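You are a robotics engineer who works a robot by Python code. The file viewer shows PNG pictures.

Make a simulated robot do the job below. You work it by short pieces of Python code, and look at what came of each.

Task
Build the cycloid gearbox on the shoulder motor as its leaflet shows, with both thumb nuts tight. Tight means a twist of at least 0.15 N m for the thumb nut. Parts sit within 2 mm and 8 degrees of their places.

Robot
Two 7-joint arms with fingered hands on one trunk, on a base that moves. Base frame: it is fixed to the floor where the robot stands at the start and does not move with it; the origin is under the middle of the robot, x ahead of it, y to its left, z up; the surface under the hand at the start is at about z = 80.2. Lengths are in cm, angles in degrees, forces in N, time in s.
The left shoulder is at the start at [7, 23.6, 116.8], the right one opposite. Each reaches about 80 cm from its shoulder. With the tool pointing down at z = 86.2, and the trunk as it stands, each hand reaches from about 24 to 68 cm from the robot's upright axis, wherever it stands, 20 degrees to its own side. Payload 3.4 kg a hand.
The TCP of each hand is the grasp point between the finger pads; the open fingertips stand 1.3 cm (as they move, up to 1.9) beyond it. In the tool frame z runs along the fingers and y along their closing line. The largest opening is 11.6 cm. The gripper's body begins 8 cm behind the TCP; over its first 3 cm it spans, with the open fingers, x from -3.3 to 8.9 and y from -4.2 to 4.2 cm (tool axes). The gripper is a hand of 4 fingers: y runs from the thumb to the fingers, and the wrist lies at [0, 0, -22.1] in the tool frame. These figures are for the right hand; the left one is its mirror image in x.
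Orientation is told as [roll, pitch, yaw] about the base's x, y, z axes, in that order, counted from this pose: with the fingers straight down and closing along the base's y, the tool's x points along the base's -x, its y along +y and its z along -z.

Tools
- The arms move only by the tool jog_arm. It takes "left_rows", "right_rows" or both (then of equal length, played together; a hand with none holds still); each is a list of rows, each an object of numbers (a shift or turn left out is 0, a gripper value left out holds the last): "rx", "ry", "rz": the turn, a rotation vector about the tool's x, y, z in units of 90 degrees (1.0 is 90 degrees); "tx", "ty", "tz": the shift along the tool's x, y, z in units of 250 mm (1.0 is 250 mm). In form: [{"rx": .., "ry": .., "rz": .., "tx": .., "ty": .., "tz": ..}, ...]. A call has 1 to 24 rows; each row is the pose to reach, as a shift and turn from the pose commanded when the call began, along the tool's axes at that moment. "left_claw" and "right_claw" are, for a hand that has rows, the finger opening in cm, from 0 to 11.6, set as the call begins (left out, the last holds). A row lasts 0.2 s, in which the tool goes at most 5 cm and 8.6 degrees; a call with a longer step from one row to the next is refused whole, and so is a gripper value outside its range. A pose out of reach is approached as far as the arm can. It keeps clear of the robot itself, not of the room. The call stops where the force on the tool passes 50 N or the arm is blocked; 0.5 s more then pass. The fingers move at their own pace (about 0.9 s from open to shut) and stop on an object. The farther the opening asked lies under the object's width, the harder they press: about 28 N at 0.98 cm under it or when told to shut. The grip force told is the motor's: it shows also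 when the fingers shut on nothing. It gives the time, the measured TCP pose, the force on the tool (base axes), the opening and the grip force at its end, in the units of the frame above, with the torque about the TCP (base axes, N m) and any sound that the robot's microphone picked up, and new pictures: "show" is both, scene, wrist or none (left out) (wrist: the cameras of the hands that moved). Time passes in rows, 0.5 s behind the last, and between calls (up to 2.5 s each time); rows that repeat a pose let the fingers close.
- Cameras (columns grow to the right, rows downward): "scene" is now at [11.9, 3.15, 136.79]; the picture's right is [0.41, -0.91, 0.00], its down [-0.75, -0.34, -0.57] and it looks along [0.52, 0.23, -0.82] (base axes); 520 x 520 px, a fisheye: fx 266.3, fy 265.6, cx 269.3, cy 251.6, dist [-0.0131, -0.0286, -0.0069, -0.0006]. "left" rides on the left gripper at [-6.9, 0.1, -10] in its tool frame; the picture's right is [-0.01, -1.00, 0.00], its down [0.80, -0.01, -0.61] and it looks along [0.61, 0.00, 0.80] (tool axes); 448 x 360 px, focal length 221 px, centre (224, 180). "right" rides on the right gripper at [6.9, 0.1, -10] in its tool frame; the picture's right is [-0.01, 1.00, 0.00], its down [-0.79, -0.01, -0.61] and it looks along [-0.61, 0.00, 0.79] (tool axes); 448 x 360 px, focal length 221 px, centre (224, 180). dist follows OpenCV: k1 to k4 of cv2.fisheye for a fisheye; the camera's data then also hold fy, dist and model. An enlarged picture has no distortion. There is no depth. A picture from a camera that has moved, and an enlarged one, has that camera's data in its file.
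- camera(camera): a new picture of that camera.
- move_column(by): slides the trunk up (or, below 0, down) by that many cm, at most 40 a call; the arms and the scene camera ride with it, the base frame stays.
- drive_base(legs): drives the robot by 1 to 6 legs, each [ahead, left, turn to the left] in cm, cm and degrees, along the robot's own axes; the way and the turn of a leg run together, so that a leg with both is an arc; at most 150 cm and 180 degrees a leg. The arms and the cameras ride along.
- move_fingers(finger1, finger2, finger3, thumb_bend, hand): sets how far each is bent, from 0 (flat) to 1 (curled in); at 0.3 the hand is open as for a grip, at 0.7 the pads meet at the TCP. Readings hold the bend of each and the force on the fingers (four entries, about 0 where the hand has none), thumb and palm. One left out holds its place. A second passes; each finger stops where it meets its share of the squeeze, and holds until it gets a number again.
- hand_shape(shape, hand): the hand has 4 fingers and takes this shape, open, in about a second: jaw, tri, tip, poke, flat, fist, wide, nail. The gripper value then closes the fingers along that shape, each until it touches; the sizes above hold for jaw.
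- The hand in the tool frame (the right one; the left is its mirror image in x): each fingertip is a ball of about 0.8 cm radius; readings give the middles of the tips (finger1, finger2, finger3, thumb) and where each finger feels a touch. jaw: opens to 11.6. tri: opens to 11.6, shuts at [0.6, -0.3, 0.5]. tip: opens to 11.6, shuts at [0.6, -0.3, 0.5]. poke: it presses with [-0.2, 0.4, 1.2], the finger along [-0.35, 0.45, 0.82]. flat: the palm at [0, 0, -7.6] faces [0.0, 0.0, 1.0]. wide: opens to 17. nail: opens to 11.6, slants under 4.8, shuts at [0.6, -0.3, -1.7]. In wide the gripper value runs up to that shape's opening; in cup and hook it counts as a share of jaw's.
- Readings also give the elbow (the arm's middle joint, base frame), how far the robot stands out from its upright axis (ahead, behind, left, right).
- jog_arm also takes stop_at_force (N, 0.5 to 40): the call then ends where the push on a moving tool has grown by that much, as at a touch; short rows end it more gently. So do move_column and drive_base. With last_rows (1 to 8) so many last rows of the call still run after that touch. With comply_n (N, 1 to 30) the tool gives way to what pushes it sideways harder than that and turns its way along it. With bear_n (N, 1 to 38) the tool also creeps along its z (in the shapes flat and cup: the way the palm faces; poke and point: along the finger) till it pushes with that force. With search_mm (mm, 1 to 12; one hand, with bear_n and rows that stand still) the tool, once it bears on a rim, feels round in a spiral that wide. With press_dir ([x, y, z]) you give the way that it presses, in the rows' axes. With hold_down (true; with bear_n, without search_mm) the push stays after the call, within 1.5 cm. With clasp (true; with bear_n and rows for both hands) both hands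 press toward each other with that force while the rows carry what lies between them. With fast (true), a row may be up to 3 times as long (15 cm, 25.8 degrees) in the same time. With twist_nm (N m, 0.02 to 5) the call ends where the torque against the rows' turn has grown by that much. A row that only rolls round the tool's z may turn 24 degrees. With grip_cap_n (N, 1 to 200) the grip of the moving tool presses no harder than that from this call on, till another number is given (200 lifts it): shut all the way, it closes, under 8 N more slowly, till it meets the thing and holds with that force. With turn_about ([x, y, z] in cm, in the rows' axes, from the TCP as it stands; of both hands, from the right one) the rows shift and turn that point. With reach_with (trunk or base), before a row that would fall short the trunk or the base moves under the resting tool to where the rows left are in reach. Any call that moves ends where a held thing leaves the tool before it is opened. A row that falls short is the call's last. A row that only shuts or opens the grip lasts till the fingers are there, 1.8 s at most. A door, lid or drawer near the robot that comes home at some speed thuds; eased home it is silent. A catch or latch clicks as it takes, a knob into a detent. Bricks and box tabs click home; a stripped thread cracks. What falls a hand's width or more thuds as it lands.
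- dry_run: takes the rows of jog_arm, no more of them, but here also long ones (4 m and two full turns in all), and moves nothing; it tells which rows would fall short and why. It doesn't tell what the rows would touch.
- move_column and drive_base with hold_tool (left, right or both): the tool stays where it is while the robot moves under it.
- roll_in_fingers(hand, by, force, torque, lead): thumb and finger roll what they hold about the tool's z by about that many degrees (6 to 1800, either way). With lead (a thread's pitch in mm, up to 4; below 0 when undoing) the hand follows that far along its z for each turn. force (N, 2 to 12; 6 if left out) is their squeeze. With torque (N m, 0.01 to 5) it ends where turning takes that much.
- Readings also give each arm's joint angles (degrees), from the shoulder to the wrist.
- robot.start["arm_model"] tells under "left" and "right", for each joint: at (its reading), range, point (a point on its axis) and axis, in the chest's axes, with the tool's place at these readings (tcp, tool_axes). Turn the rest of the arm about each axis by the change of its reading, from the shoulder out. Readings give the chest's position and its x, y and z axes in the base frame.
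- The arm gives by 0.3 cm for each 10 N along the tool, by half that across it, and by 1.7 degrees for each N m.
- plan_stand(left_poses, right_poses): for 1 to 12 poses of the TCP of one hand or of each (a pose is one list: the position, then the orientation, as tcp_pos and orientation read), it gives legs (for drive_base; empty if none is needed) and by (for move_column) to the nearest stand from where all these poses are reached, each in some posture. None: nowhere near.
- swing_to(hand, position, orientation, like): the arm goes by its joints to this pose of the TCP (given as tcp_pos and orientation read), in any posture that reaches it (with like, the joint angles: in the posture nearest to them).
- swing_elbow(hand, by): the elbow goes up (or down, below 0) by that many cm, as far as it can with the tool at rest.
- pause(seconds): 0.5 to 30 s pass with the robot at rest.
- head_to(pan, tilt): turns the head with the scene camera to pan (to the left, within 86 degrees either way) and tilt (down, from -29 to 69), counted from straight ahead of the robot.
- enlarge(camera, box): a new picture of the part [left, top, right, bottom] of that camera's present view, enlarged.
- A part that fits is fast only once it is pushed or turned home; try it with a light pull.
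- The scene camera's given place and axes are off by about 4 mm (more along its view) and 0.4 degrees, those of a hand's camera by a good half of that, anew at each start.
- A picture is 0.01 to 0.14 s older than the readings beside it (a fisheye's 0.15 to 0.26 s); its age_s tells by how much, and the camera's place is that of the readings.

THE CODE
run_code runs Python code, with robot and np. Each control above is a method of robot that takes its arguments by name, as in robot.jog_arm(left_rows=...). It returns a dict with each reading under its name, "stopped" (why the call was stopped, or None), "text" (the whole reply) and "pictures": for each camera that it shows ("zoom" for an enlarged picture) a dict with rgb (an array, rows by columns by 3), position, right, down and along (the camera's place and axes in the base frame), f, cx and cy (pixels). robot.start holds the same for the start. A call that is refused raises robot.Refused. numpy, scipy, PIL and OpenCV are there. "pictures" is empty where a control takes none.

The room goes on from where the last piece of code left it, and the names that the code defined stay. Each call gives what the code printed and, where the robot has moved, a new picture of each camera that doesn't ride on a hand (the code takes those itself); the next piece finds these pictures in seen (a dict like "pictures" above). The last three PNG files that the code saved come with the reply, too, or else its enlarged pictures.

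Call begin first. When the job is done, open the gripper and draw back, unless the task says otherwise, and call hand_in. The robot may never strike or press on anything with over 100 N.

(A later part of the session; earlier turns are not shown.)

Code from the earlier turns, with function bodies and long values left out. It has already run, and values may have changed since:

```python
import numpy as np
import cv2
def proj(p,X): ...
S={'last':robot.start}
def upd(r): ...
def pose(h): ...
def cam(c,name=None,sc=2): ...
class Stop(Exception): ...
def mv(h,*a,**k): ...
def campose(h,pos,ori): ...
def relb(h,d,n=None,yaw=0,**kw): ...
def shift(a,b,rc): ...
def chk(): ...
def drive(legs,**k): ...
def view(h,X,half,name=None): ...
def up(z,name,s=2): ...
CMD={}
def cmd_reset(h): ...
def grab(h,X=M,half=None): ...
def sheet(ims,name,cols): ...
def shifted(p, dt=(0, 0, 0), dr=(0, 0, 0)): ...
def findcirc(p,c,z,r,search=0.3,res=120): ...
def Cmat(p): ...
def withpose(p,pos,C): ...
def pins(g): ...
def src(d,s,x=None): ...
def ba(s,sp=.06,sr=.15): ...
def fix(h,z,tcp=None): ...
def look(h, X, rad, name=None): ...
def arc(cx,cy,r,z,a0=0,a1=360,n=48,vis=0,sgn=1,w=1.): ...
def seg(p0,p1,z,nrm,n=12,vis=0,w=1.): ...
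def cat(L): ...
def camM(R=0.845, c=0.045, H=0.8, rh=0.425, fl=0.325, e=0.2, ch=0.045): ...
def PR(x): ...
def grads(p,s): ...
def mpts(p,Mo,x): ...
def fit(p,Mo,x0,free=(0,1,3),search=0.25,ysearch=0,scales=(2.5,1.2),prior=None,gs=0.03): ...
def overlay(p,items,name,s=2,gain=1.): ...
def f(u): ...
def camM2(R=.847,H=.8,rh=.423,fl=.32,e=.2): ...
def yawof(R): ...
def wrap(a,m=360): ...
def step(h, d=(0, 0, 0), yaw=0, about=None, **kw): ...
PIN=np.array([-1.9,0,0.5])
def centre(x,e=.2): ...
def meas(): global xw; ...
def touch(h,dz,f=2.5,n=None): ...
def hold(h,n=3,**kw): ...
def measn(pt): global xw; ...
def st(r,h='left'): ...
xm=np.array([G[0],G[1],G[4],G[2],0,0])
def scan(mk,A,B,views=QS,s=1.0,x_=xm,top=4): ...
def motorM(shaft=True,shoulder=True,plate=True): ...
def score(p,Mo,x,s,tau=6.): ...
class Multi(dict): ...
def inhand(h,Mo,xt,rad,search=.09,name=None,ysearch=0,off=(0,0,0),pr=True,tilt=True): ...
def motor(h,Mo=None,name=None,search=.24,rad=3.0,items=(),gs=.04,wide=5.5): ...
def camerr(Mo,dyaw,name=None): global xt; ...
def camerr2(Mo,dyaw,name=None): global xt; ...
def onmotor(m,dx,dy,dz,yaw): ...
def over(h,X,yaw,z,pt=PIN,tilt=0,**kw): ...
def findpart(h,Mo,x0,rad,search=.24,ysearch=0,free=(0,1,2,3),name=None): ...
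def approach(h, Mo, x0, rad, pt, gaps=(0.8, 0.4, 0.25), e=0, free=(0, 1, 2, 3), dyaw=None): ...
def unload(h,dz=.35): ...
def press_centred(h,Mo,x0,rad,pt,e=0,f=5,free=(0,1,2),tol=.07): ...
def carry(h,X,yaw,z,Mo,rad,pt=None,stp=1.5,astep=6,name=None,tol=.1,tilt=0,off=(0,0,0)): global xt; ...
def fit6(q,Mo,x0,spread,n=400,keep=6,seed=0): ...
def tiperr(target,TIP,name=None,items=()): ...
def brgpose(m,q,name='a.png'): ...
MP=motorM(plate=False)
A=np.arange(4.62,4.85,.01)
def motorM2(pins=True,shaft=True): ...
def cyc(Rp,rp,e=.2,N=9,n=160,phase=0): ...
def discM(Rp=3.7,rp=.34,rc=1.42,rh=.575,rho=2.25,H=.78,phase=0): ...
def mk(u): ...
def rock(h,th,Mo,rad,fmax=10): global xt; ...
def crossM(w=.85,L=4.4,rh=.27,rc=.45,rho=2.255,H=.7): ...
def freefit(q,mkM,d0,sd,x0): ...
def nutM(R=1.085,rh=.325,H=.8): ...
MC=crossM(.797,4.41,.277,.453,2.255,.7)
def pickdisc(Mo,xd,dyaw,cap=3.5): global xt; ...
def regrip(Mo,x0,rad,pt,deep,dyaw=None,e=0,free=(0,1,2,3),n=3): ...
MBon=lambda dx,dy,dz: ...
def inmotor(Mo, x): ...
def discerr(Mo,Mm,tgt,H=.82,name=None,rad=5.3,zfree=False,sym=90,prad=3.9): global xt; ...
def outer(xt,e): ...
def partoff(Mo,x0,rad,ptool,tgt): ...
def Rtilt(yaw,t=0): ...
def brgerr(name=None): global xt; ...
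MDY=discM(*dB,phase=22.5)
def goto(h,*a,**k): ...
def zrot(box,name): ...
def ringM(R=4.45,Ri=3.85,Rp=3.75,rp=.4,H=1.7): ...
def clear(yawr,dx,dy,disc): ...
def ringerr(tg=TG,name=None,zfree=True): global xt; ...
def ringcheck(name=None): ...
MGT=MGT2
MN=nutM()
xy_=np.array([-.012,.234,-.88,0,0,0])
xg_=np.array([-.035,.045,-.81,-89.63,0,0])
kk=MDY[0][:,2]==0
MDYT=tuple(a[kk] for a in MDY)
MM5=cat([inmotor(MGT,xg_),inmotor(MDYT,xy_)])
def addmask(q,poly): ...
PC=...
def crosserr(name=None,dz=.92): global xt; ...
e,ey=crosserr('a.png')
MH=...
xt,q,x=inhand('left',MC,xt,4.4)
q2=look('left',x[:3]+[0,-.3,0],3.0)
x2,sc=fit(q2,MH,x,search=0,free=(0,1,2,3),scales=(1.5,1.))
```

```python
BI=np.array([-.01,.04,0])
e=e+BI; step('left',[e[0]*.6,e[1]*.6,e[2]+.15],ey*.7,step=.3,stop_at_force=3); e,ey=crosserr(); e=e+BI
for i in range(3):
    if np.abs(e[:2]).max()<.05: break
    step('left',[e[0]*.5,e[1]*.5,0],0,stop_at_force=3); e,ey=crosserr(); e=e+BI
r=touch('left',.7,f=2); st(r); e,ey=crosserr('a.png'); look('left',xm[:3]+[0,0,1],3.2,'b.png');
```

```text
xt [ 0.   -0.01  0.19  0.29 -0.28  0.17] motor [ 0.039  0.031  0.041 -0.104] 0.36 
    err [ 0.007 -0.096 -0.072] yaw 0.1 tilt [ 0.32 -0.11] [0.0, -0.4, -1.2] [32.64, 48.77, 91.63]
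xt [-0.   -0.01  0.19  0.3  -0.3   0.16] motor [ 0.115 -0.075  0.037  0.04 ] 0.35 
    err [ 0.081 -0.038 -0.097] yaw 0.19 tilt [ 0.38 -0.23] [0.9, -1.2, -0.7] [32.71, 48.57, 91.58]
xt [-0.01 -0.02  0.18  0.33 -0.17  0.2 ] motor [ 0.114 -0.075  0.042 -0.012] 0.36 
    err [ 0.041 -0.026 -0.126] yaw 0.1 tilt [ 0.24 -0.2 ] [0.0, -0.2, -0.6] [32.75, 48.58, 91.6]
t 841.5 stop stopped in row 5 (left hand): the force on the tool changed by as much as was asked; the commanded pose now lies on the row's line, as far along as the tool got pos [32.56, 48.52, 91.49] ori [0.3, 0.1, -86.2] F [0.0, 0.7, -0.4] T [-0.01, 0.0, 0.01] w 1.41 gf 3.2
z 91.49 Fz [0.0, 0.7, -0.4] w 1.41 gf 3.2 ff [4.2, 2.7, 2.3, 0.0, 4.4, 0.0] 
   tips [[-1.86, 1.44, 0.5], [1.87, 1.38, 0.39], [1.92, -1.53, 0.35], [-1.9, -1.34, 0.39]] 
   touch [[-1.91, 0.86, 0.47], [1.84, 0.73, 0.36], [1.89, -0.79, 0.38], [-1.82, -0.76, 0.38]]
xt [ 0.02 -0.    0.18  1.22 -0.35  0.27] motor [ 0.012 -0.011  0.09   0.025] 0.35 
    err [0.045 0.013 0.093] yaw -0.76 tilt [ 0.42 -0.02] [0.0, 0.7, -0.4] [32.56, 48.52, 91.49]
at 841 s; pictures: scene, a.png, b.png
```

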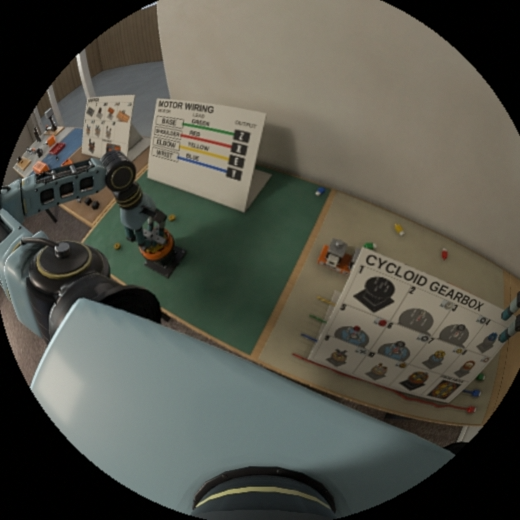

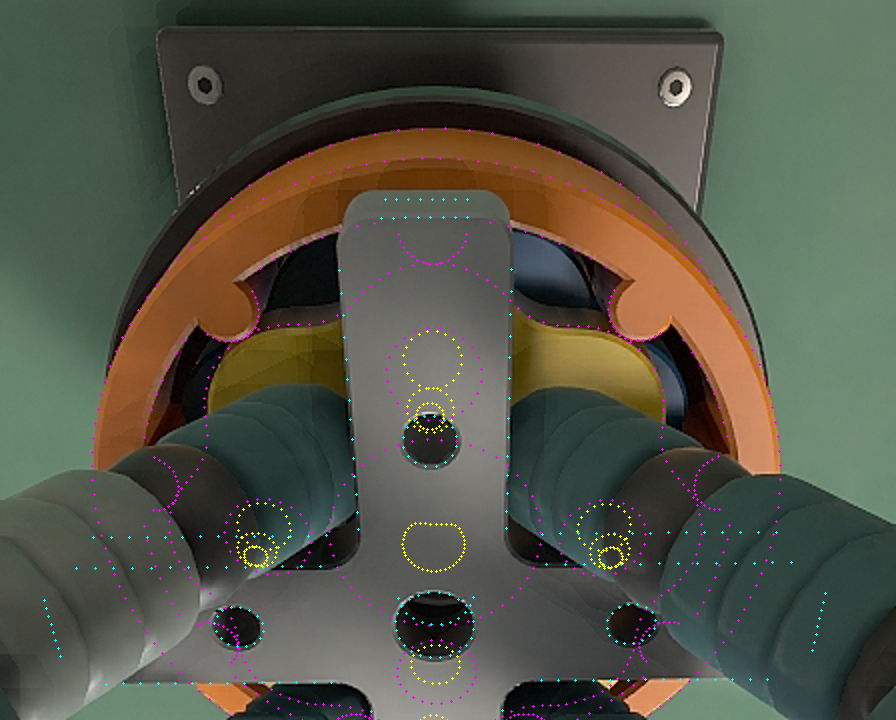

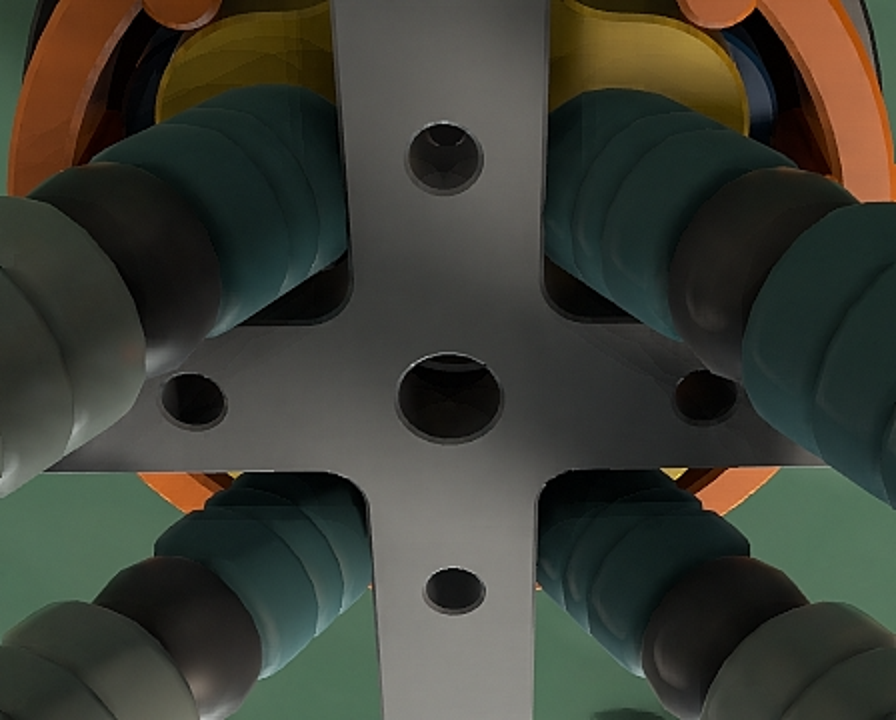

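```python
p,R=pose('left'); CMD['left']=(p,CMD['left'][1])
step('left',[.04,.01,0],-.3,stop_at_force=4)
r=touch('left',.5,f=3,n=8); st(r); e,ey=crosserr(); look('left',xm[:3]+[0,0,1],3.2,'b.png');
```

```text
z 91.05 Fz [0.3, 0.5, 0.1] w 1.42 gf 3.5 ff [3.9, 2.5, 2.3, 0.0, 4.6, 0.1] 
   tips [[-1.86, 1.44, 0.5], [1.87, 1.38, 0.39], [1.92, -1.53, 0.35], [-1.9, -1.34, 0.39]] 
   touch [[-1.97, 0.8, 0.47], [1.8, 0.77, 0.39], [1.88, -0.75, 0.32], [-1.87, -0.79, 0.41]]
xt [ 0.01 -0.    0.17  1.07 -0.26  0.21] motor [ 0.067 -0.053  0.011  0.073] 0.34 
    err [ 0.022 -0.066  0.439] yaw -0.57 tilt [ 0.35 -0.15] [0.3, 0.5, 0.1] [32.57, 48.51, 91.05]
at 844 s; pictures: scene, b.png
```

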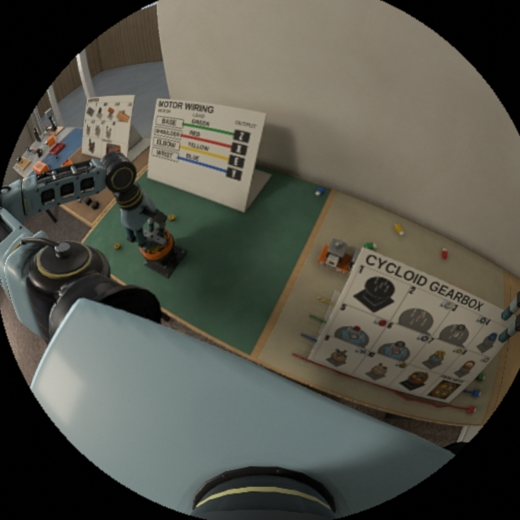

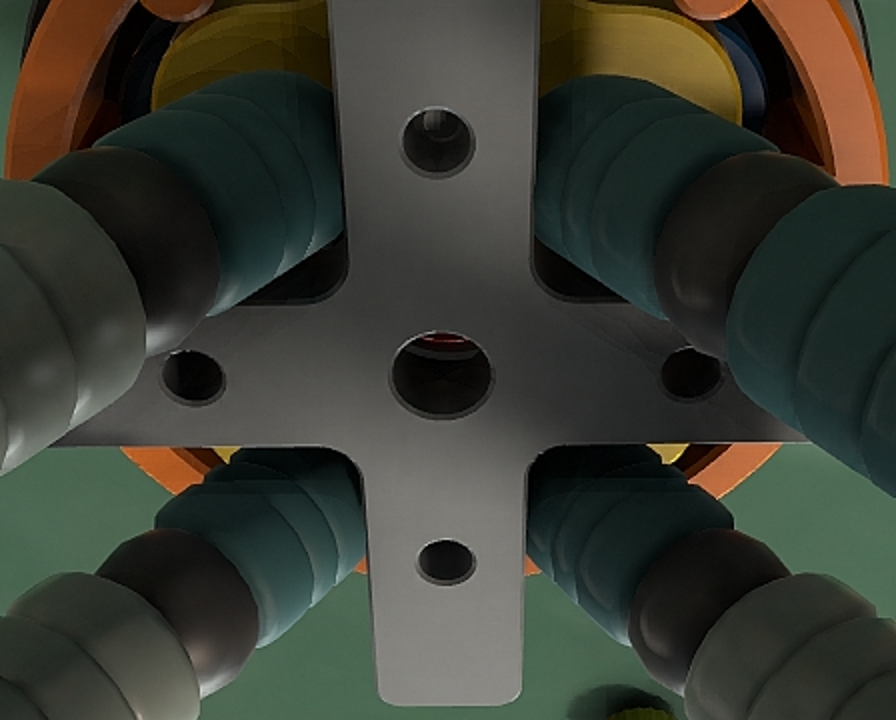

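```python
r=touch('left',.75,f=3,n=12); st(r); e,ey=crosserr(dz=-.7); look('left',xm[:3]+[0,0,.3],3.2,'b.png');
```

```text
t 847.1 stop stopped in row 13 (left hand): the force on the tool changed by as much as was asked; the commanded pose now lies on the row's line, as far along as the tool got pos [32.54, 48.62, 90.42] ori [0.3, 0.1, -86.2] F [-1.1, 1.9, 0.3] T [-0.02, -0.01, -0.01] w 1.42 gf 3.6
z 90.42 Fz [-1.1, 1.9, 0.3] w 1.42 gf 3.6 ff [3.9, 2.7, 2.2, 0.0, 4.5, 0.1] 
   tips [[-1.86, 1.44, 0.5], [1.87, 1.38, 0.39], [1.92, -1.53, 0.35], [-1.9, -1.34, 0.39]] 
   touch [[-1.94, 0.86, 0.43], [1.79, 0.79, 0.42], [1.92, -0.78, 0.41], [-1.79, -0.85, 0.39]]
xt [-0.03  0.01  0.1   0.88  0.03  1.26] motor [-0.027  0.042  0.038 -0.064] 0.28 
    err [ 0.022 -0.002 -0.583] yaw -0.52 tilt [-0.01  0.93] [-1.1, 1.9, 0.3] [32.54, 48.62, 90.42]
at 847 s; pictures: scene, b.png
```

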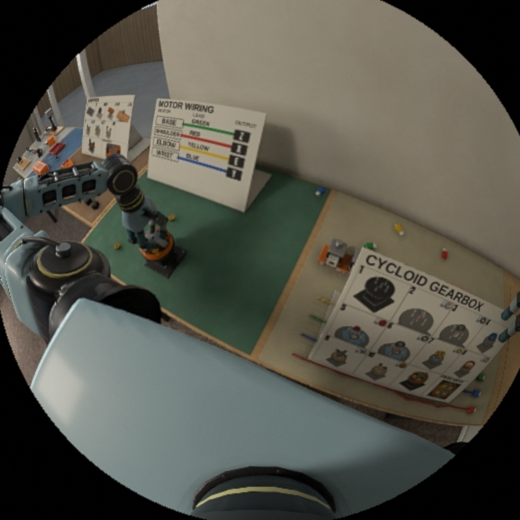

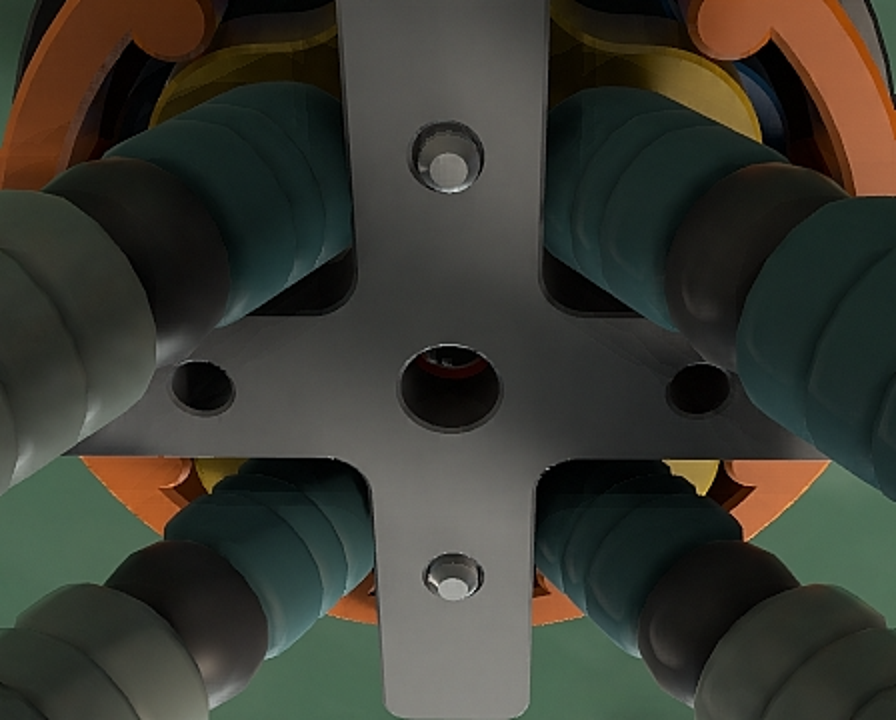

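```python
p,R=pose('left'); CMD['left']=(p,CMD['left'][1])
step('left',[-.02,.03,-.1],0); r=hold('left',4,claw=2.4); st(r)
step('left',[0,0,2.0],step=.6,stop_at_force=4); hold('left',3,claw=8)
step('left',[0,0,1.0],step=.6)
MS=cat([arc(0,s*2.255,.135,.92,n=24) for s in (1,-1)])
def crosscheck(name=None):
    qw=look('left',xm[:3]+[0,0,-.3],5.0)
    m,sc=fit(qw,MM5,xm,search=.32,free=(0,1,2,3),gs=.04,scales=(2.,1.))
    x,s2=fit(qw,MC,onmotor(m,0,0,.07,-90),search=.3,free=(0,1,2,3)); x,s2=fit(qw,MC,x,search=0,free=(0,1,2,3,4,5),scales=(1.5,1.))
    f=lambda x:np.r_[PR(m).T@(x[:3]-m[:3]),x[3]-m[3],x[4:]].round(3)
    print('motor',(m-xm)[:4].round(3),round(sc,2),'\n cross',f(x),round(s2,2))
    if name: overlay(qw,[(MM5,m),(MC,x),(MS,m)],name,gain=1.4)
    return m,x,qw
m,x,q=crosscheck('a.png'); look('left',xm[:3]+[0,0,.3],3.2,'b.png');
```

```text
z 90.38 Fz [-0.09, 0.23, 0.8] w 2.42 gf 0.0 ff [0.1, 0.0, 0.2, 0.1, 0.1, 0.0] 
   tips [[-1.87, 2.01, 0.43], [1.88, 1.79, 0.36], [1.91, -1.91, 0.42], [-1.81, -1.95, 0.37]] 
   touch None
motor [0.015 0.012 0.021 0.081] 1.09 
 cross [ -0.032   0.045   0.088 -90.085  -0.403  -0.324] 1.63
at 853 s; pictures: scene, a.png, b.png
```

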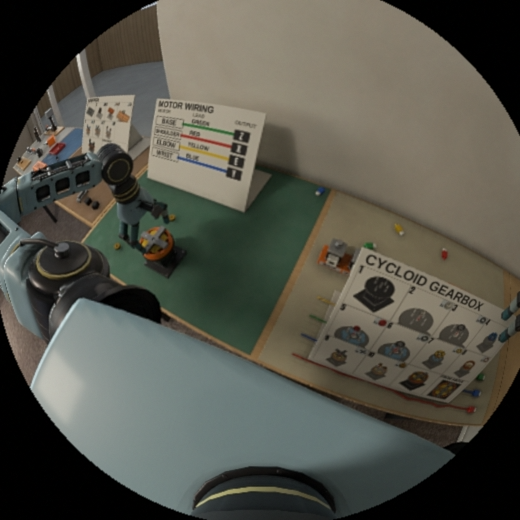

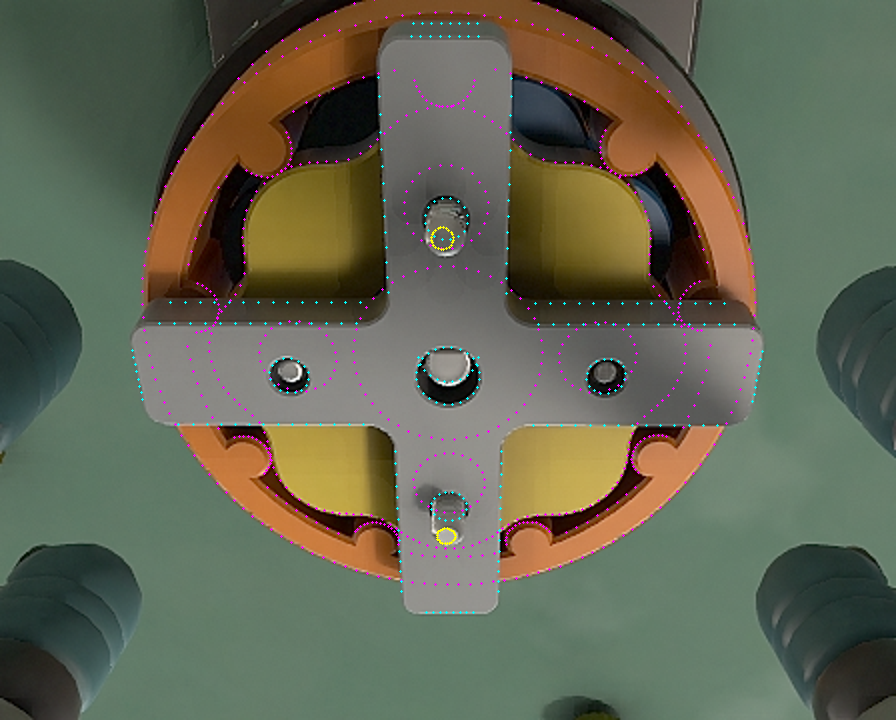

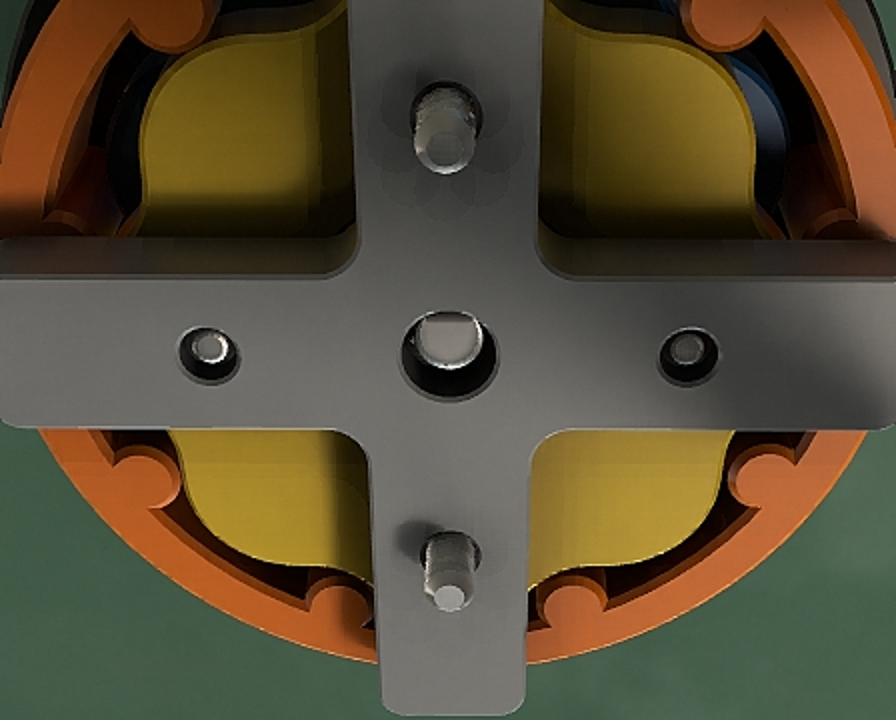

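```python
r=goto('left',[44,55,94],[0,0,-110],cl=3.4); r=goto('left',[44.3,56,88],[0,0,-110])
for sh in ['tri','tip']:
    r=upd(robot.hand_shape(shape=sh,hand='left')); st(r)
    r=hold('left',5,claw=3.2); st(r); print(r['left_bend']); cam('left',sh+'.png')
xn2,sc,q=findpart('left',MN,np.r_[44.36,56.15,81.2,0,0,0],1.6,search=.5,free=(0,1),name='a.png'); print(xn2.round(2),sc)
```

```text
z 88.13 Fz [-0.5, 0.7, -0.4] w 11.37 gf 0.1 ff [0.1, 0.0, 0.1, 0.1, 0.0, 0.1] 
   tips [[-1.92, 6.23, 0.47], [1.85, 6.54, 0.46], [1.9, -6.24, 0.59], [-1.81, -6.29, 0.5]] 
   touch None
z 88.13 Fz [-0.02, 0.1, 0.2] w 3.18 gf 0.0 ff [0.1, 0.0, 0.0, 0.0, 0.0, 0.0] 
   tips [[-1.96, 2.49, 0.59], [1.92, 2.46, 0.59], [1.91, -2.39, 0.49], [-1.8, -2.36, 0.38]] 
   touch None
[0.59, 0.59, 0.59, 0.59]
z 88.13 Fz [0.3, 0.4, -0.2] w 11.37 gf 0.0 ff [0.0, 0.0, 0.0, 0.0, 0.0, 0.0] 
   tips [[-1.97, 6.42, 0.5], [1.94, 6.24, 0.69], [1.87, -6.37, 0.49], [-1.85, -6.4, 0.55]] 
   touch None
z 88.13 Fz [0.07, 0.04, -0.16] w 3.23 gf 0.1 ff [0.0, 0.0, 0.1, 0.1, 0.0, 0.0] 
   tips [[-1.88, 2.41, 0.61], [1.88, 2.46, 0.41], [1.87, -2.48, 0.47], [-1.82, -2.38, 0.34]] 
   touch None
[0.59, 0.59, 0.59, 0.58]
[44.39 56.1  81.2   0.    0.    0.  ] 1.2310879656499476
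at 863 s; pictures: scene, tri.png, tip.png, a.png
```

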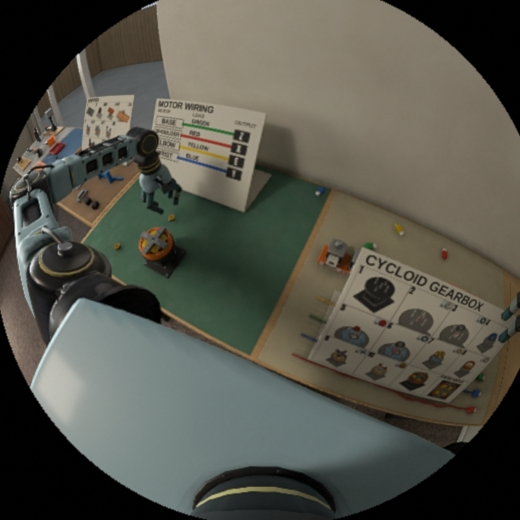

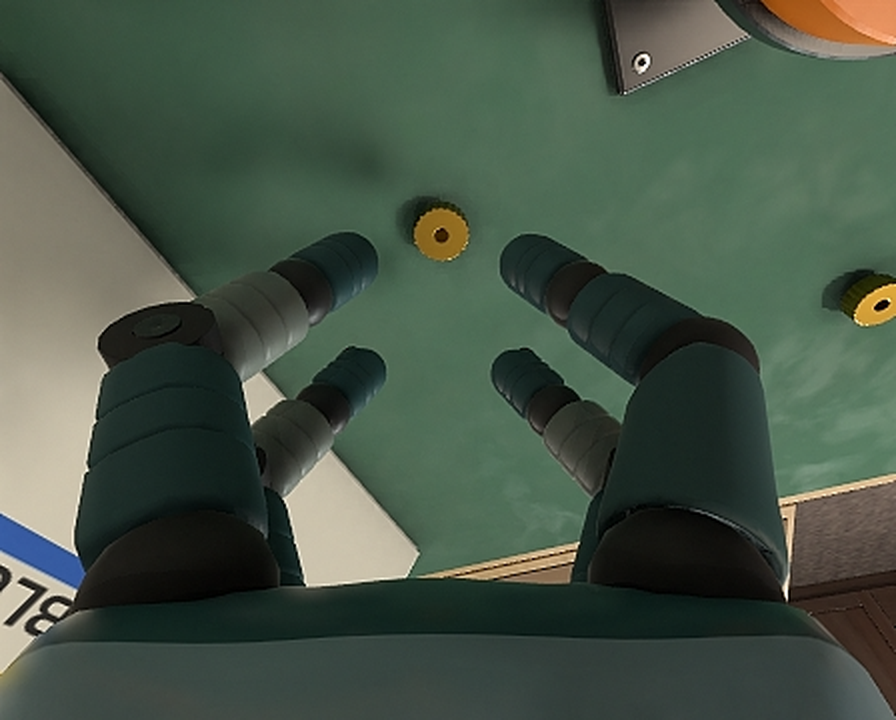

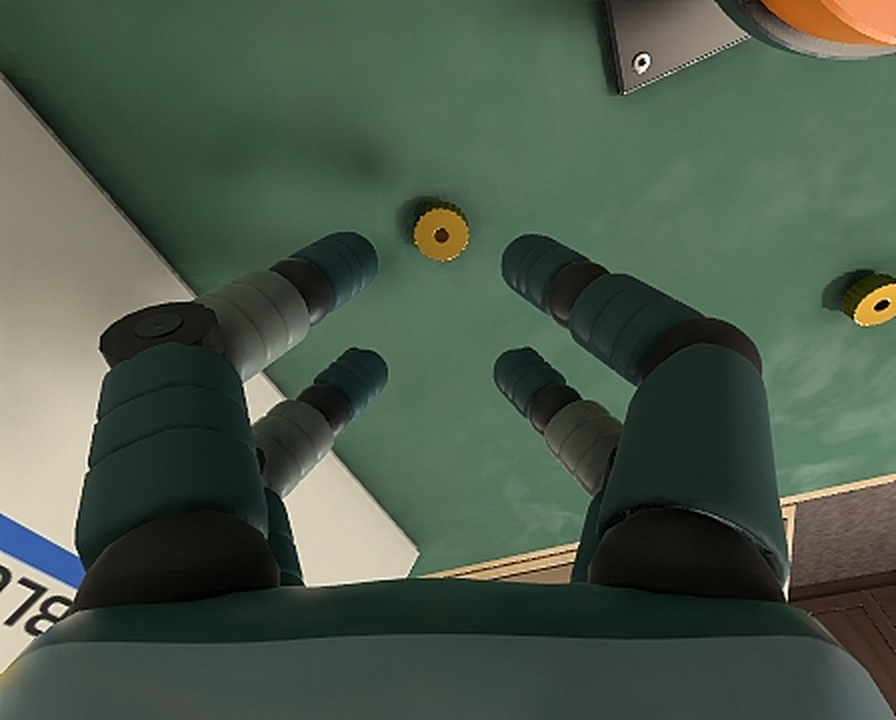

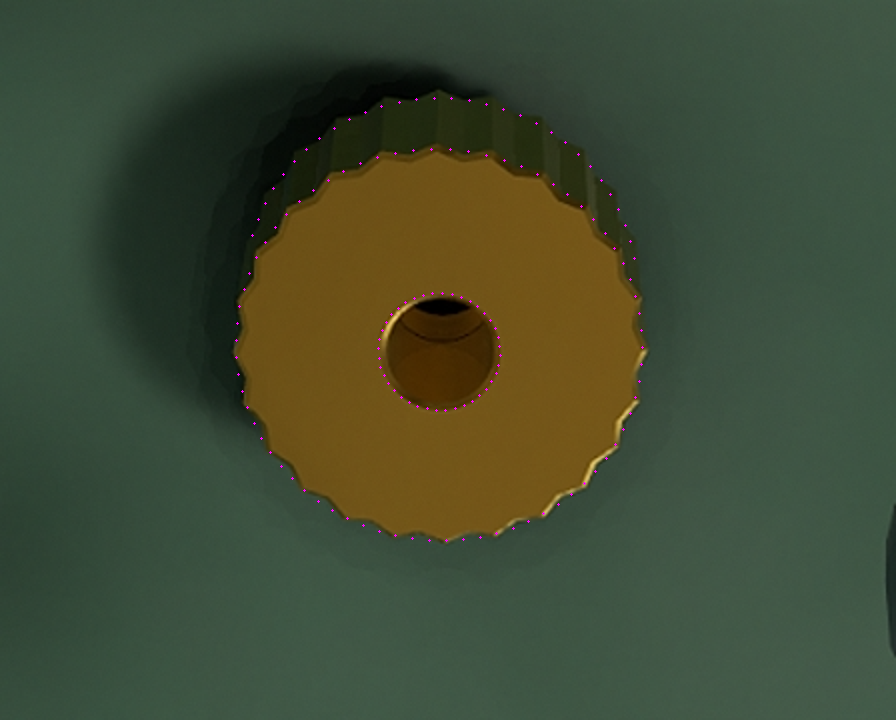

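```python
r=upd(robot.hand_shape(shape='jaw',hand='left')); r=hold('left',4,claw=3.2); cmd_reset('left')
def knurl(R=1.115,r=1.06,rh=.31,H=.92):
    L=[]; a=np.radians(np.arange(49)*7.5); rr=np.where(np.arange(49)%2==0,R,r); P=np.c_[rr*np.cos(a),rr*np.sin(a)]
    for i in range(48):
        t=P[i+1]-P[i]; n=np.array([t[1],-t[0]])/np.linalg.norm(t)
        L+=[seg(P[i],P[i+1],0,n,n=2,w=.6),seg(P[i],P[i+1],-H,n,n=2,vis=1,w=.4)]
    return cat(L+[arc(0,0,rh,0,n=48,sgn=-1)])
r=over('left',xn2,-110,84.5,pt=PIN,step=1.2)
q=look('left',xn2[:3],1.5)
x,sc=max([fit(q,knurl(),xn2+[0,0,0,a,0,0],search=.2,free=(0,1,3)) for a in (0,4,8,12)],key=lambda t:t[1])
d,x,sc=freefit(q,knurl,[1.115,1.06,.31,.92],[.01,.01,.01,.05],x); print(d.round(3),x.round(3),sc); overlay(q,[(knurl(*d),x)],'a.png',gain=1.5)
```

```text
[1.116 1.067 0.307 0.861] [44.524 56.096 81.2   11.32   0.     0.   ] 1.1866836464993948
at 867 s; pictures: scene, a.png
```

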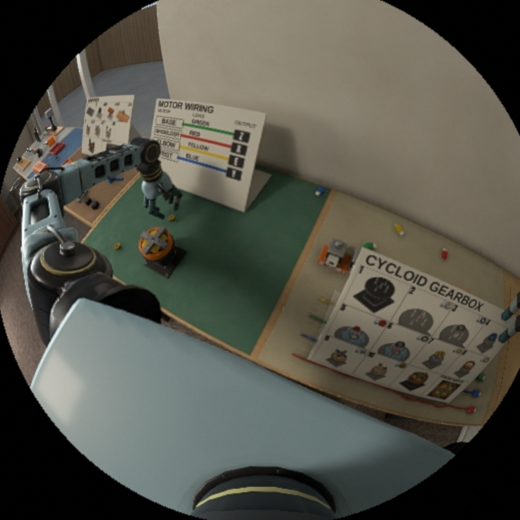

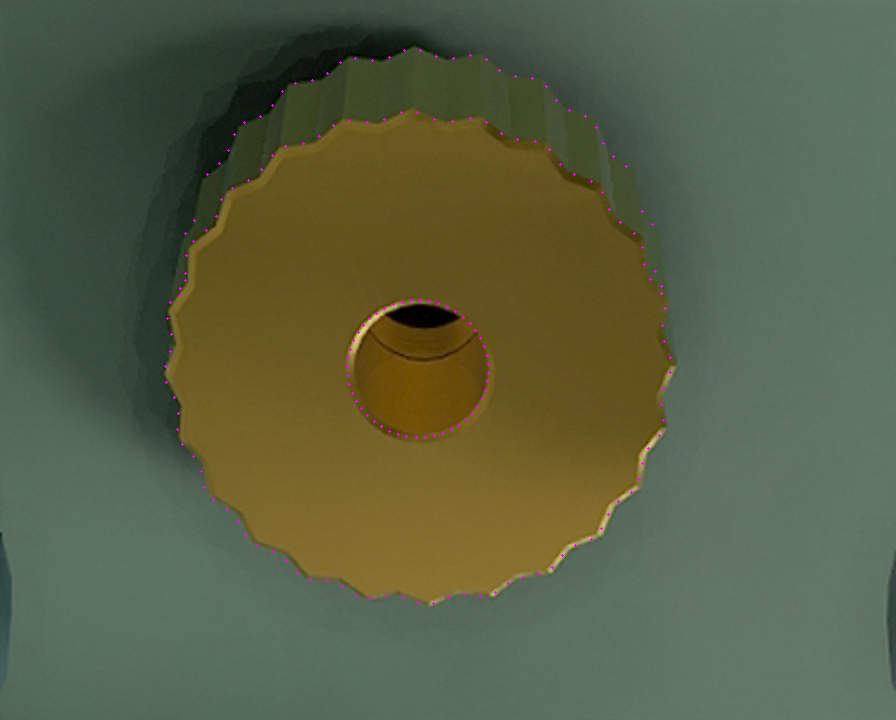

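```python
MK=knurl(1.116,1.067,.307,.87); MN=nutM(1.09,.31,.87); xn2=x.copy()
x=approach('left',MN,xn2,1.6,PIN,gaps=(.9,.4,.15),free=(0,1))
x=press_centred('left',MN,xn2,1.6,PIN,f=5,free=(0,1),tol=.06)
r=hold('left',8,claw=1.7,grip_cap_n=3,bear_n=5); st(r)
r=hold('left',5,bear_n=7); st(r)
xt,q,x=inhand('left',MN,np.r_[-1.9,0,.4,0,0,0],1.6,search=.15)
unload('left',.8); r=hold('left',3); st(r)
xt,q,x=inhand('left',MN,xt,1.6,name='a.png'); cmd_reset('left')
```

```text
off [-0.199 -0.149  2.794] 0 1.16
  off [0.072 0.017 0.794] 0 1.0
  off [-0.108  0.104  0.445] 0 1.03
  off [0.07  0.051 0.12 ] 0 1.07
t 871.3 stop stopped in row 7 (left hand): the force on the tool changed by as much as was asked; the commanded pose now lies on the row's line, as far along as the tool got pos [45.01, 57.75, 81.58] ori [-0.1, 0.1, -110.2] F [0.4, -0.1, 2.0] T [-0.01, 0.05, 0.0] w 3.15 gf 0.0
  pressed [ 0.031 -0.209 -0.116] tool [-0.186  0.101  0.115] 1.09
t 875.6 stop stopped in row 5 (left hand): the force on the tool changed by as much as was asked; the commanded pose now lies on the row's line, as far along as the tool got pos [45.05, 57.92, 81.55] ori [-0.1, 0.3, -110.3] F [0.1, -0.2, 0.6] T [-0.01, -0.04, 0.0] w 3.36 gf 0.2
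  pressed [-0.081  0.067 -0.135] tool [ 0.034 -0.099  0.136] 1.09
z 81.53 Fz [-0.1, 0.01, 4.91] w 1.8 gf 2.5 ff [4.3, 0.1, 0.0, 0.1, 7.4, 0.0] 
   tips [[-1.92, 1.8, 0.36], [1.86, 1.17, 0.29], [1.89, -1.22, 0.29], [-1.8, -1.66, 0.41]] 
   touch [[-2.0, 1.46, 0.81], None, None, [-2.01, -1.36, 0.96]]
z 81.59 Fz [-0.11, 0.55, 5.79] w 1.95 gf 2.8 ff [6.2, 0.1, 0.0, 0.1, 5.0, 0.0] 
   tips [[-1.92, 1.8, 0.36], [1.93, 1.32, 0.31], [1.89, -1.22, 0.29], [-1.8, -1.66, 0.41]] 
   touch [[-2.03, 1.7, 0.92], None, None, [-1.97, -1.4, 0.98]]
in hand [-1.919, 0.082, 0.421, 0.771, 1.377, -1.726] 1.17
z 82.1 Fz [0.09, 0.08, 0.13] w 1.9 gf 2.9 ff [2.1, 0.1, 0.0, 0.1, 2.2, 0.1] 
   tips [[-1.92, 1.8, 0.36], [1.86, 1.17, 0.3], [1.89, -1.22, 0.29], [-1.8, -1.66, 0.41]] 
   touch [[-1.98, 1.18, 0.35], None, None, [-1.98, -0.99, 0.43]]
in hand [-1.934, 0.094, 0.407, 1.153, 1.181, -1.149] 1.11
at 882 s; pictures: scene, a.png
```

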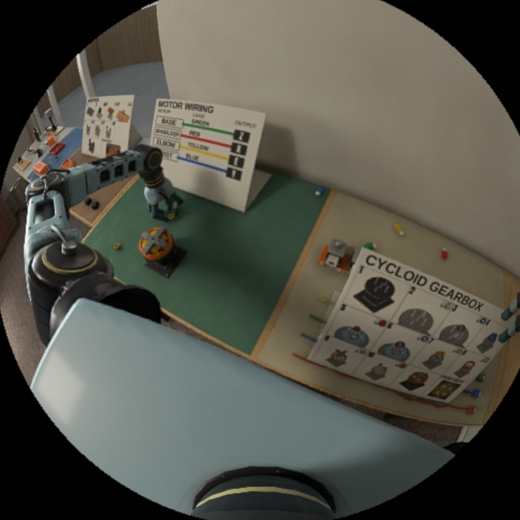

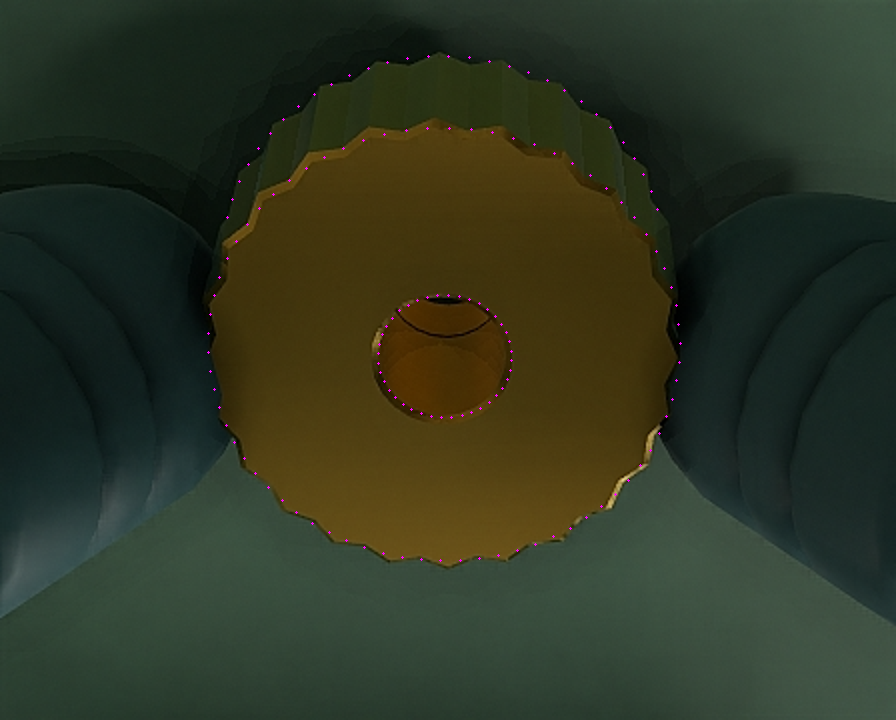

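```python
def nuthand(name=None,pr=True):
    global xt
    p,R=fix('left',cam('left'))['tool']; q=look('left',p+R@xt[:3],1.5); p,R=q['tool']
    x0=np.r_[p+R@xt[:3],0,0,0]
    x,sc=fit(q,MN,x0,search=.12,free=(0,1,2))
    x,sc=max([fit(q,MK,np.r_[x[:3],a,0,0],search=0,free=(0,1,2,3),scales=(2.,1.2)) for a in (0,5,10)],key=lambda t:t[1])
    x,sc=fit(q,MK,x,search=0,free=(0,1,2,3,4,5),scales=(1.5,1.))
    n=R.T@PR(x)[:,2]; xt=np.r_[R.T@(x[:3]-p),wrap(x[3]-yawof(R),15),np.degrees(n[:2])]
    if name: overlay(q,[(MK,x)],name,gain=1.5)
    if pr: print('nut in hand',xt.round(3).tolist(),round(sc,2),S['last']['left_finger forces'])
    return x,q
nuthand()
for k in range(2):
    step('left',[0,0,.8],step=.8); step('left',[1,3,0],step=1.5); step('left',[-1,-3,0],step=1.5); step('left',[0,0,-.8],step=.8); nuthand()
r=upd(robot.pause(seconds=6)); nuthand('a.png');
```

```text
nut in hand [-1.937, 0.104, 0.428, 1.475, -0.544, 0.111] 1.12 [2.1, 0.1, 0.0, 0.1, 2.2, 0.1]
nut in hand [-1.939, 0.108, 0.421, 1.225, -0.609, 0.217] 1.13 [2.1, 0.1, 0.1, 0.0, 2.2, 0.1]
nut in hand [-1.918, 0.132, 0.438, 1.245, 0.495, 1.909] 1.22 [2.0, 0.0, 0.0, 0.1, 2.1, 0.0]
nut in hand [-1.935, 0.102, 0.425, 1.266, -0.505, -0.104] 1.12 [2.0, 0.0, 0.0, 0.1, 2.1, 0.0]
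at 895 s; pictures: scene, a.png
```

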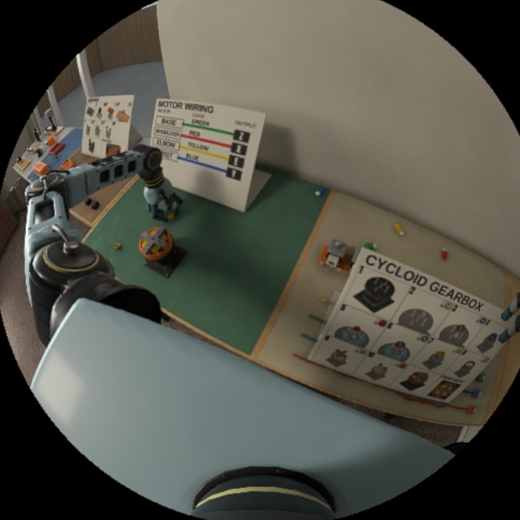

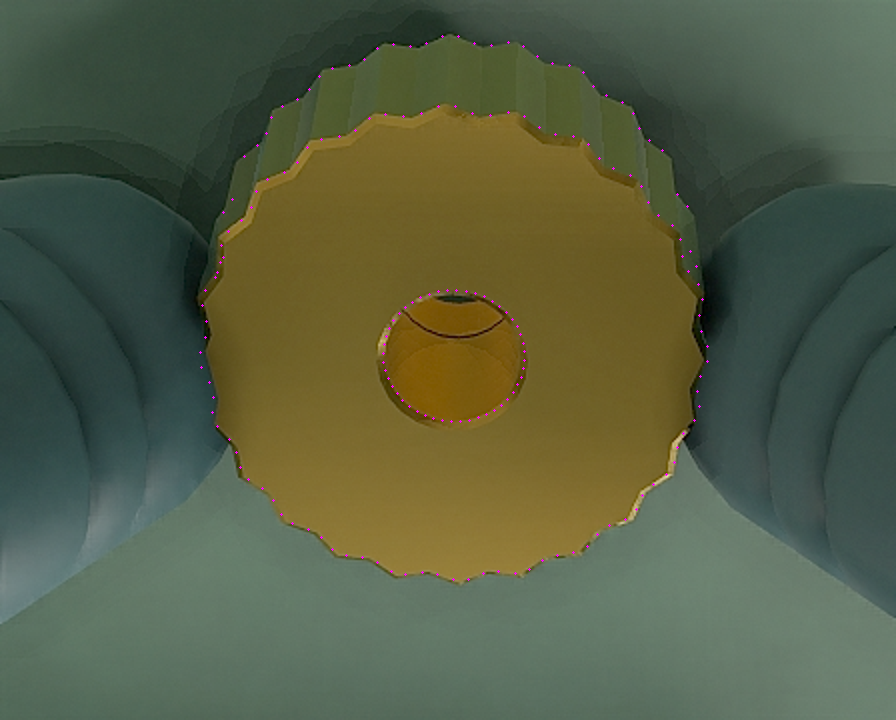

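```python
SA=np.array([0,-2.255,0]); SB=np.array([0,2.255,0])
def ncarry(X,yaw,z,stp=1.2,tol=.1):
    x0=xt.copy(); over('left',X,yaw,z,pt=xt[:3],step=stp,astep=5); nuthand()
    if np.linalg.norm(xt[:3]-x0[:3])>tol or np.abs(xt[4:]).max()>5: raise Stop('slip')
ncarry([44.3,56],-115,85); ncarry([43,55],-125,93.4)
A=onmotor(xm,*SA,0); ncarry(A[:2]+2.2*np.array([.707,.707]),-135,93.4)
xcr=np.array([-.032,.045,.088,-90.085,0,0])
k=(np.minimum(np.abs(MM5[0][:,0]),np.abs(MM5[0][:,1]))>1.1)&(np.hypot(MM5[0][:,0],MM5[0][:,1])>3.0)
MM6=cat([tuple(a[k] for a in MM5),inmotor(MC,xcr)])
q=look('left',A[:3]+[0,0,0],4.0); m,sc=fit(q,MM6,xm,search=.32,free=(0,1,2,3),gs=.04,scales=(2.,1.)); print((m-xm).round(3),sc)
overlay(q,[(MM6,m),(MS,m)],'a.png',gain=1.4)
q2=look('left',A[:3]+[0,0,.6],1.0); overlay(q2,[(MM6,m),(MS,m)],'b.png',gain=1.4); cam('left','l.png');
```

```text
nut in hand [-1.933, 0.128, 0.42, 1.115, -0.256, 0.761] 1.2 [2.0, 0.1, 0.1, 0.0, 2.1, 0.0]
nut in hand [-1.935, 0.038, 0.475, 0.896, -0.335, -1.99] 1.32 [2.1, 0.0, 0.0, 0.1, 2.1, 0.0]
Traceback (most recent call last):
  File "code158", line 5, in <module>
    ncarry([44.3,56],-115,85); ncarry([43,55],-125,93.4)
                               ~~~~~~^^^^^^^^^^^^^^^^^^^
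  File "code158", line 4, in ncarry
    if np.linalg.norm(xt[:3]-x0[:3])>tol or np.abs(xt[4:]).max()>5: raise Stop('slip')
                                                                    ^^^^^^^^^^^^^^^^^^
Stop: slip
at 899 s; pictures: scene, 2195_zoom.png, 2199_zoom.png
```

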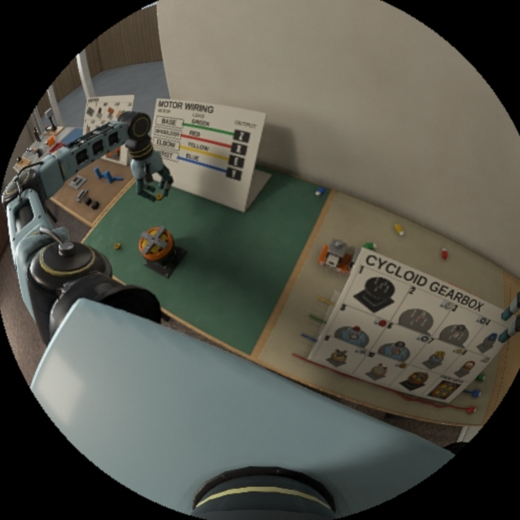

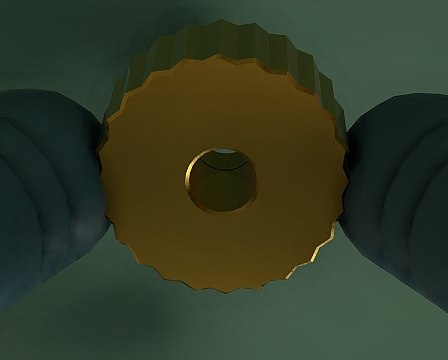

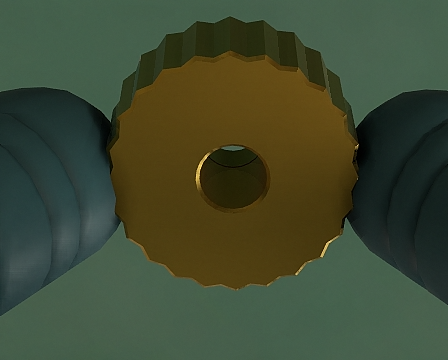

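```python
def ncarry(X,yaw,z,stp=1.2,tol=.15):
    x0=xt.copy(); over('left',X,yaw,z,pt=xt[:3],step=stp,astep=5); nuthand()
    if np.linalg.norm((xt-x0)[[0,2]])>tol or np.abs(xt[4:]).max()>5: raise Stop('slip')
A=onmotor(xm,*SA,0); ncarry(A[:2]+2.2*np.array([.707,.707]),-135,93.4)
xcr=np.array([-.032,.045,.088,-90.085,0,0])
k=(np.minimum(np.abs(MM5[0][:,0]),np.abs(MM5[0][:,1]))>1.1)&(np.hypot(MM5[0][:,0],MM5[0][:,1])>3.0)
MM6=cat([tuple(a[k] for a in MM5),inmotor(MC,xcr)])
q=look('left',A[:3]+[0,0,0],4.0); m,sc=fit(q,MM6,xm,search=.32,free=(0,1,2,3),gs=.04,scales=(2.,1.)); print((m-xm).round(3),sc)
overlay(q,[(MM6,m),(MS,m)],'a.png',gain=1.4)
q2=look('left',A[:3]+[0,0,.6],1.0); overlay(q2,[(MM6,m),(MS,m)],'b.png',gain=1.4); cam('left','l.png');
```

```text
nut in hand [-1.935, 0.056, 0.478, 0.92, -0.831, -1.387] 1.28 [2.0, 0.0, 0.0, 0.0, 1.9, 0.0]
[ 0.021  0.028 -0.031  0.143  0.     0.   ] 1.2825666352360439
at 901 s; pictures: scene, a.png, b.png, l.png
```

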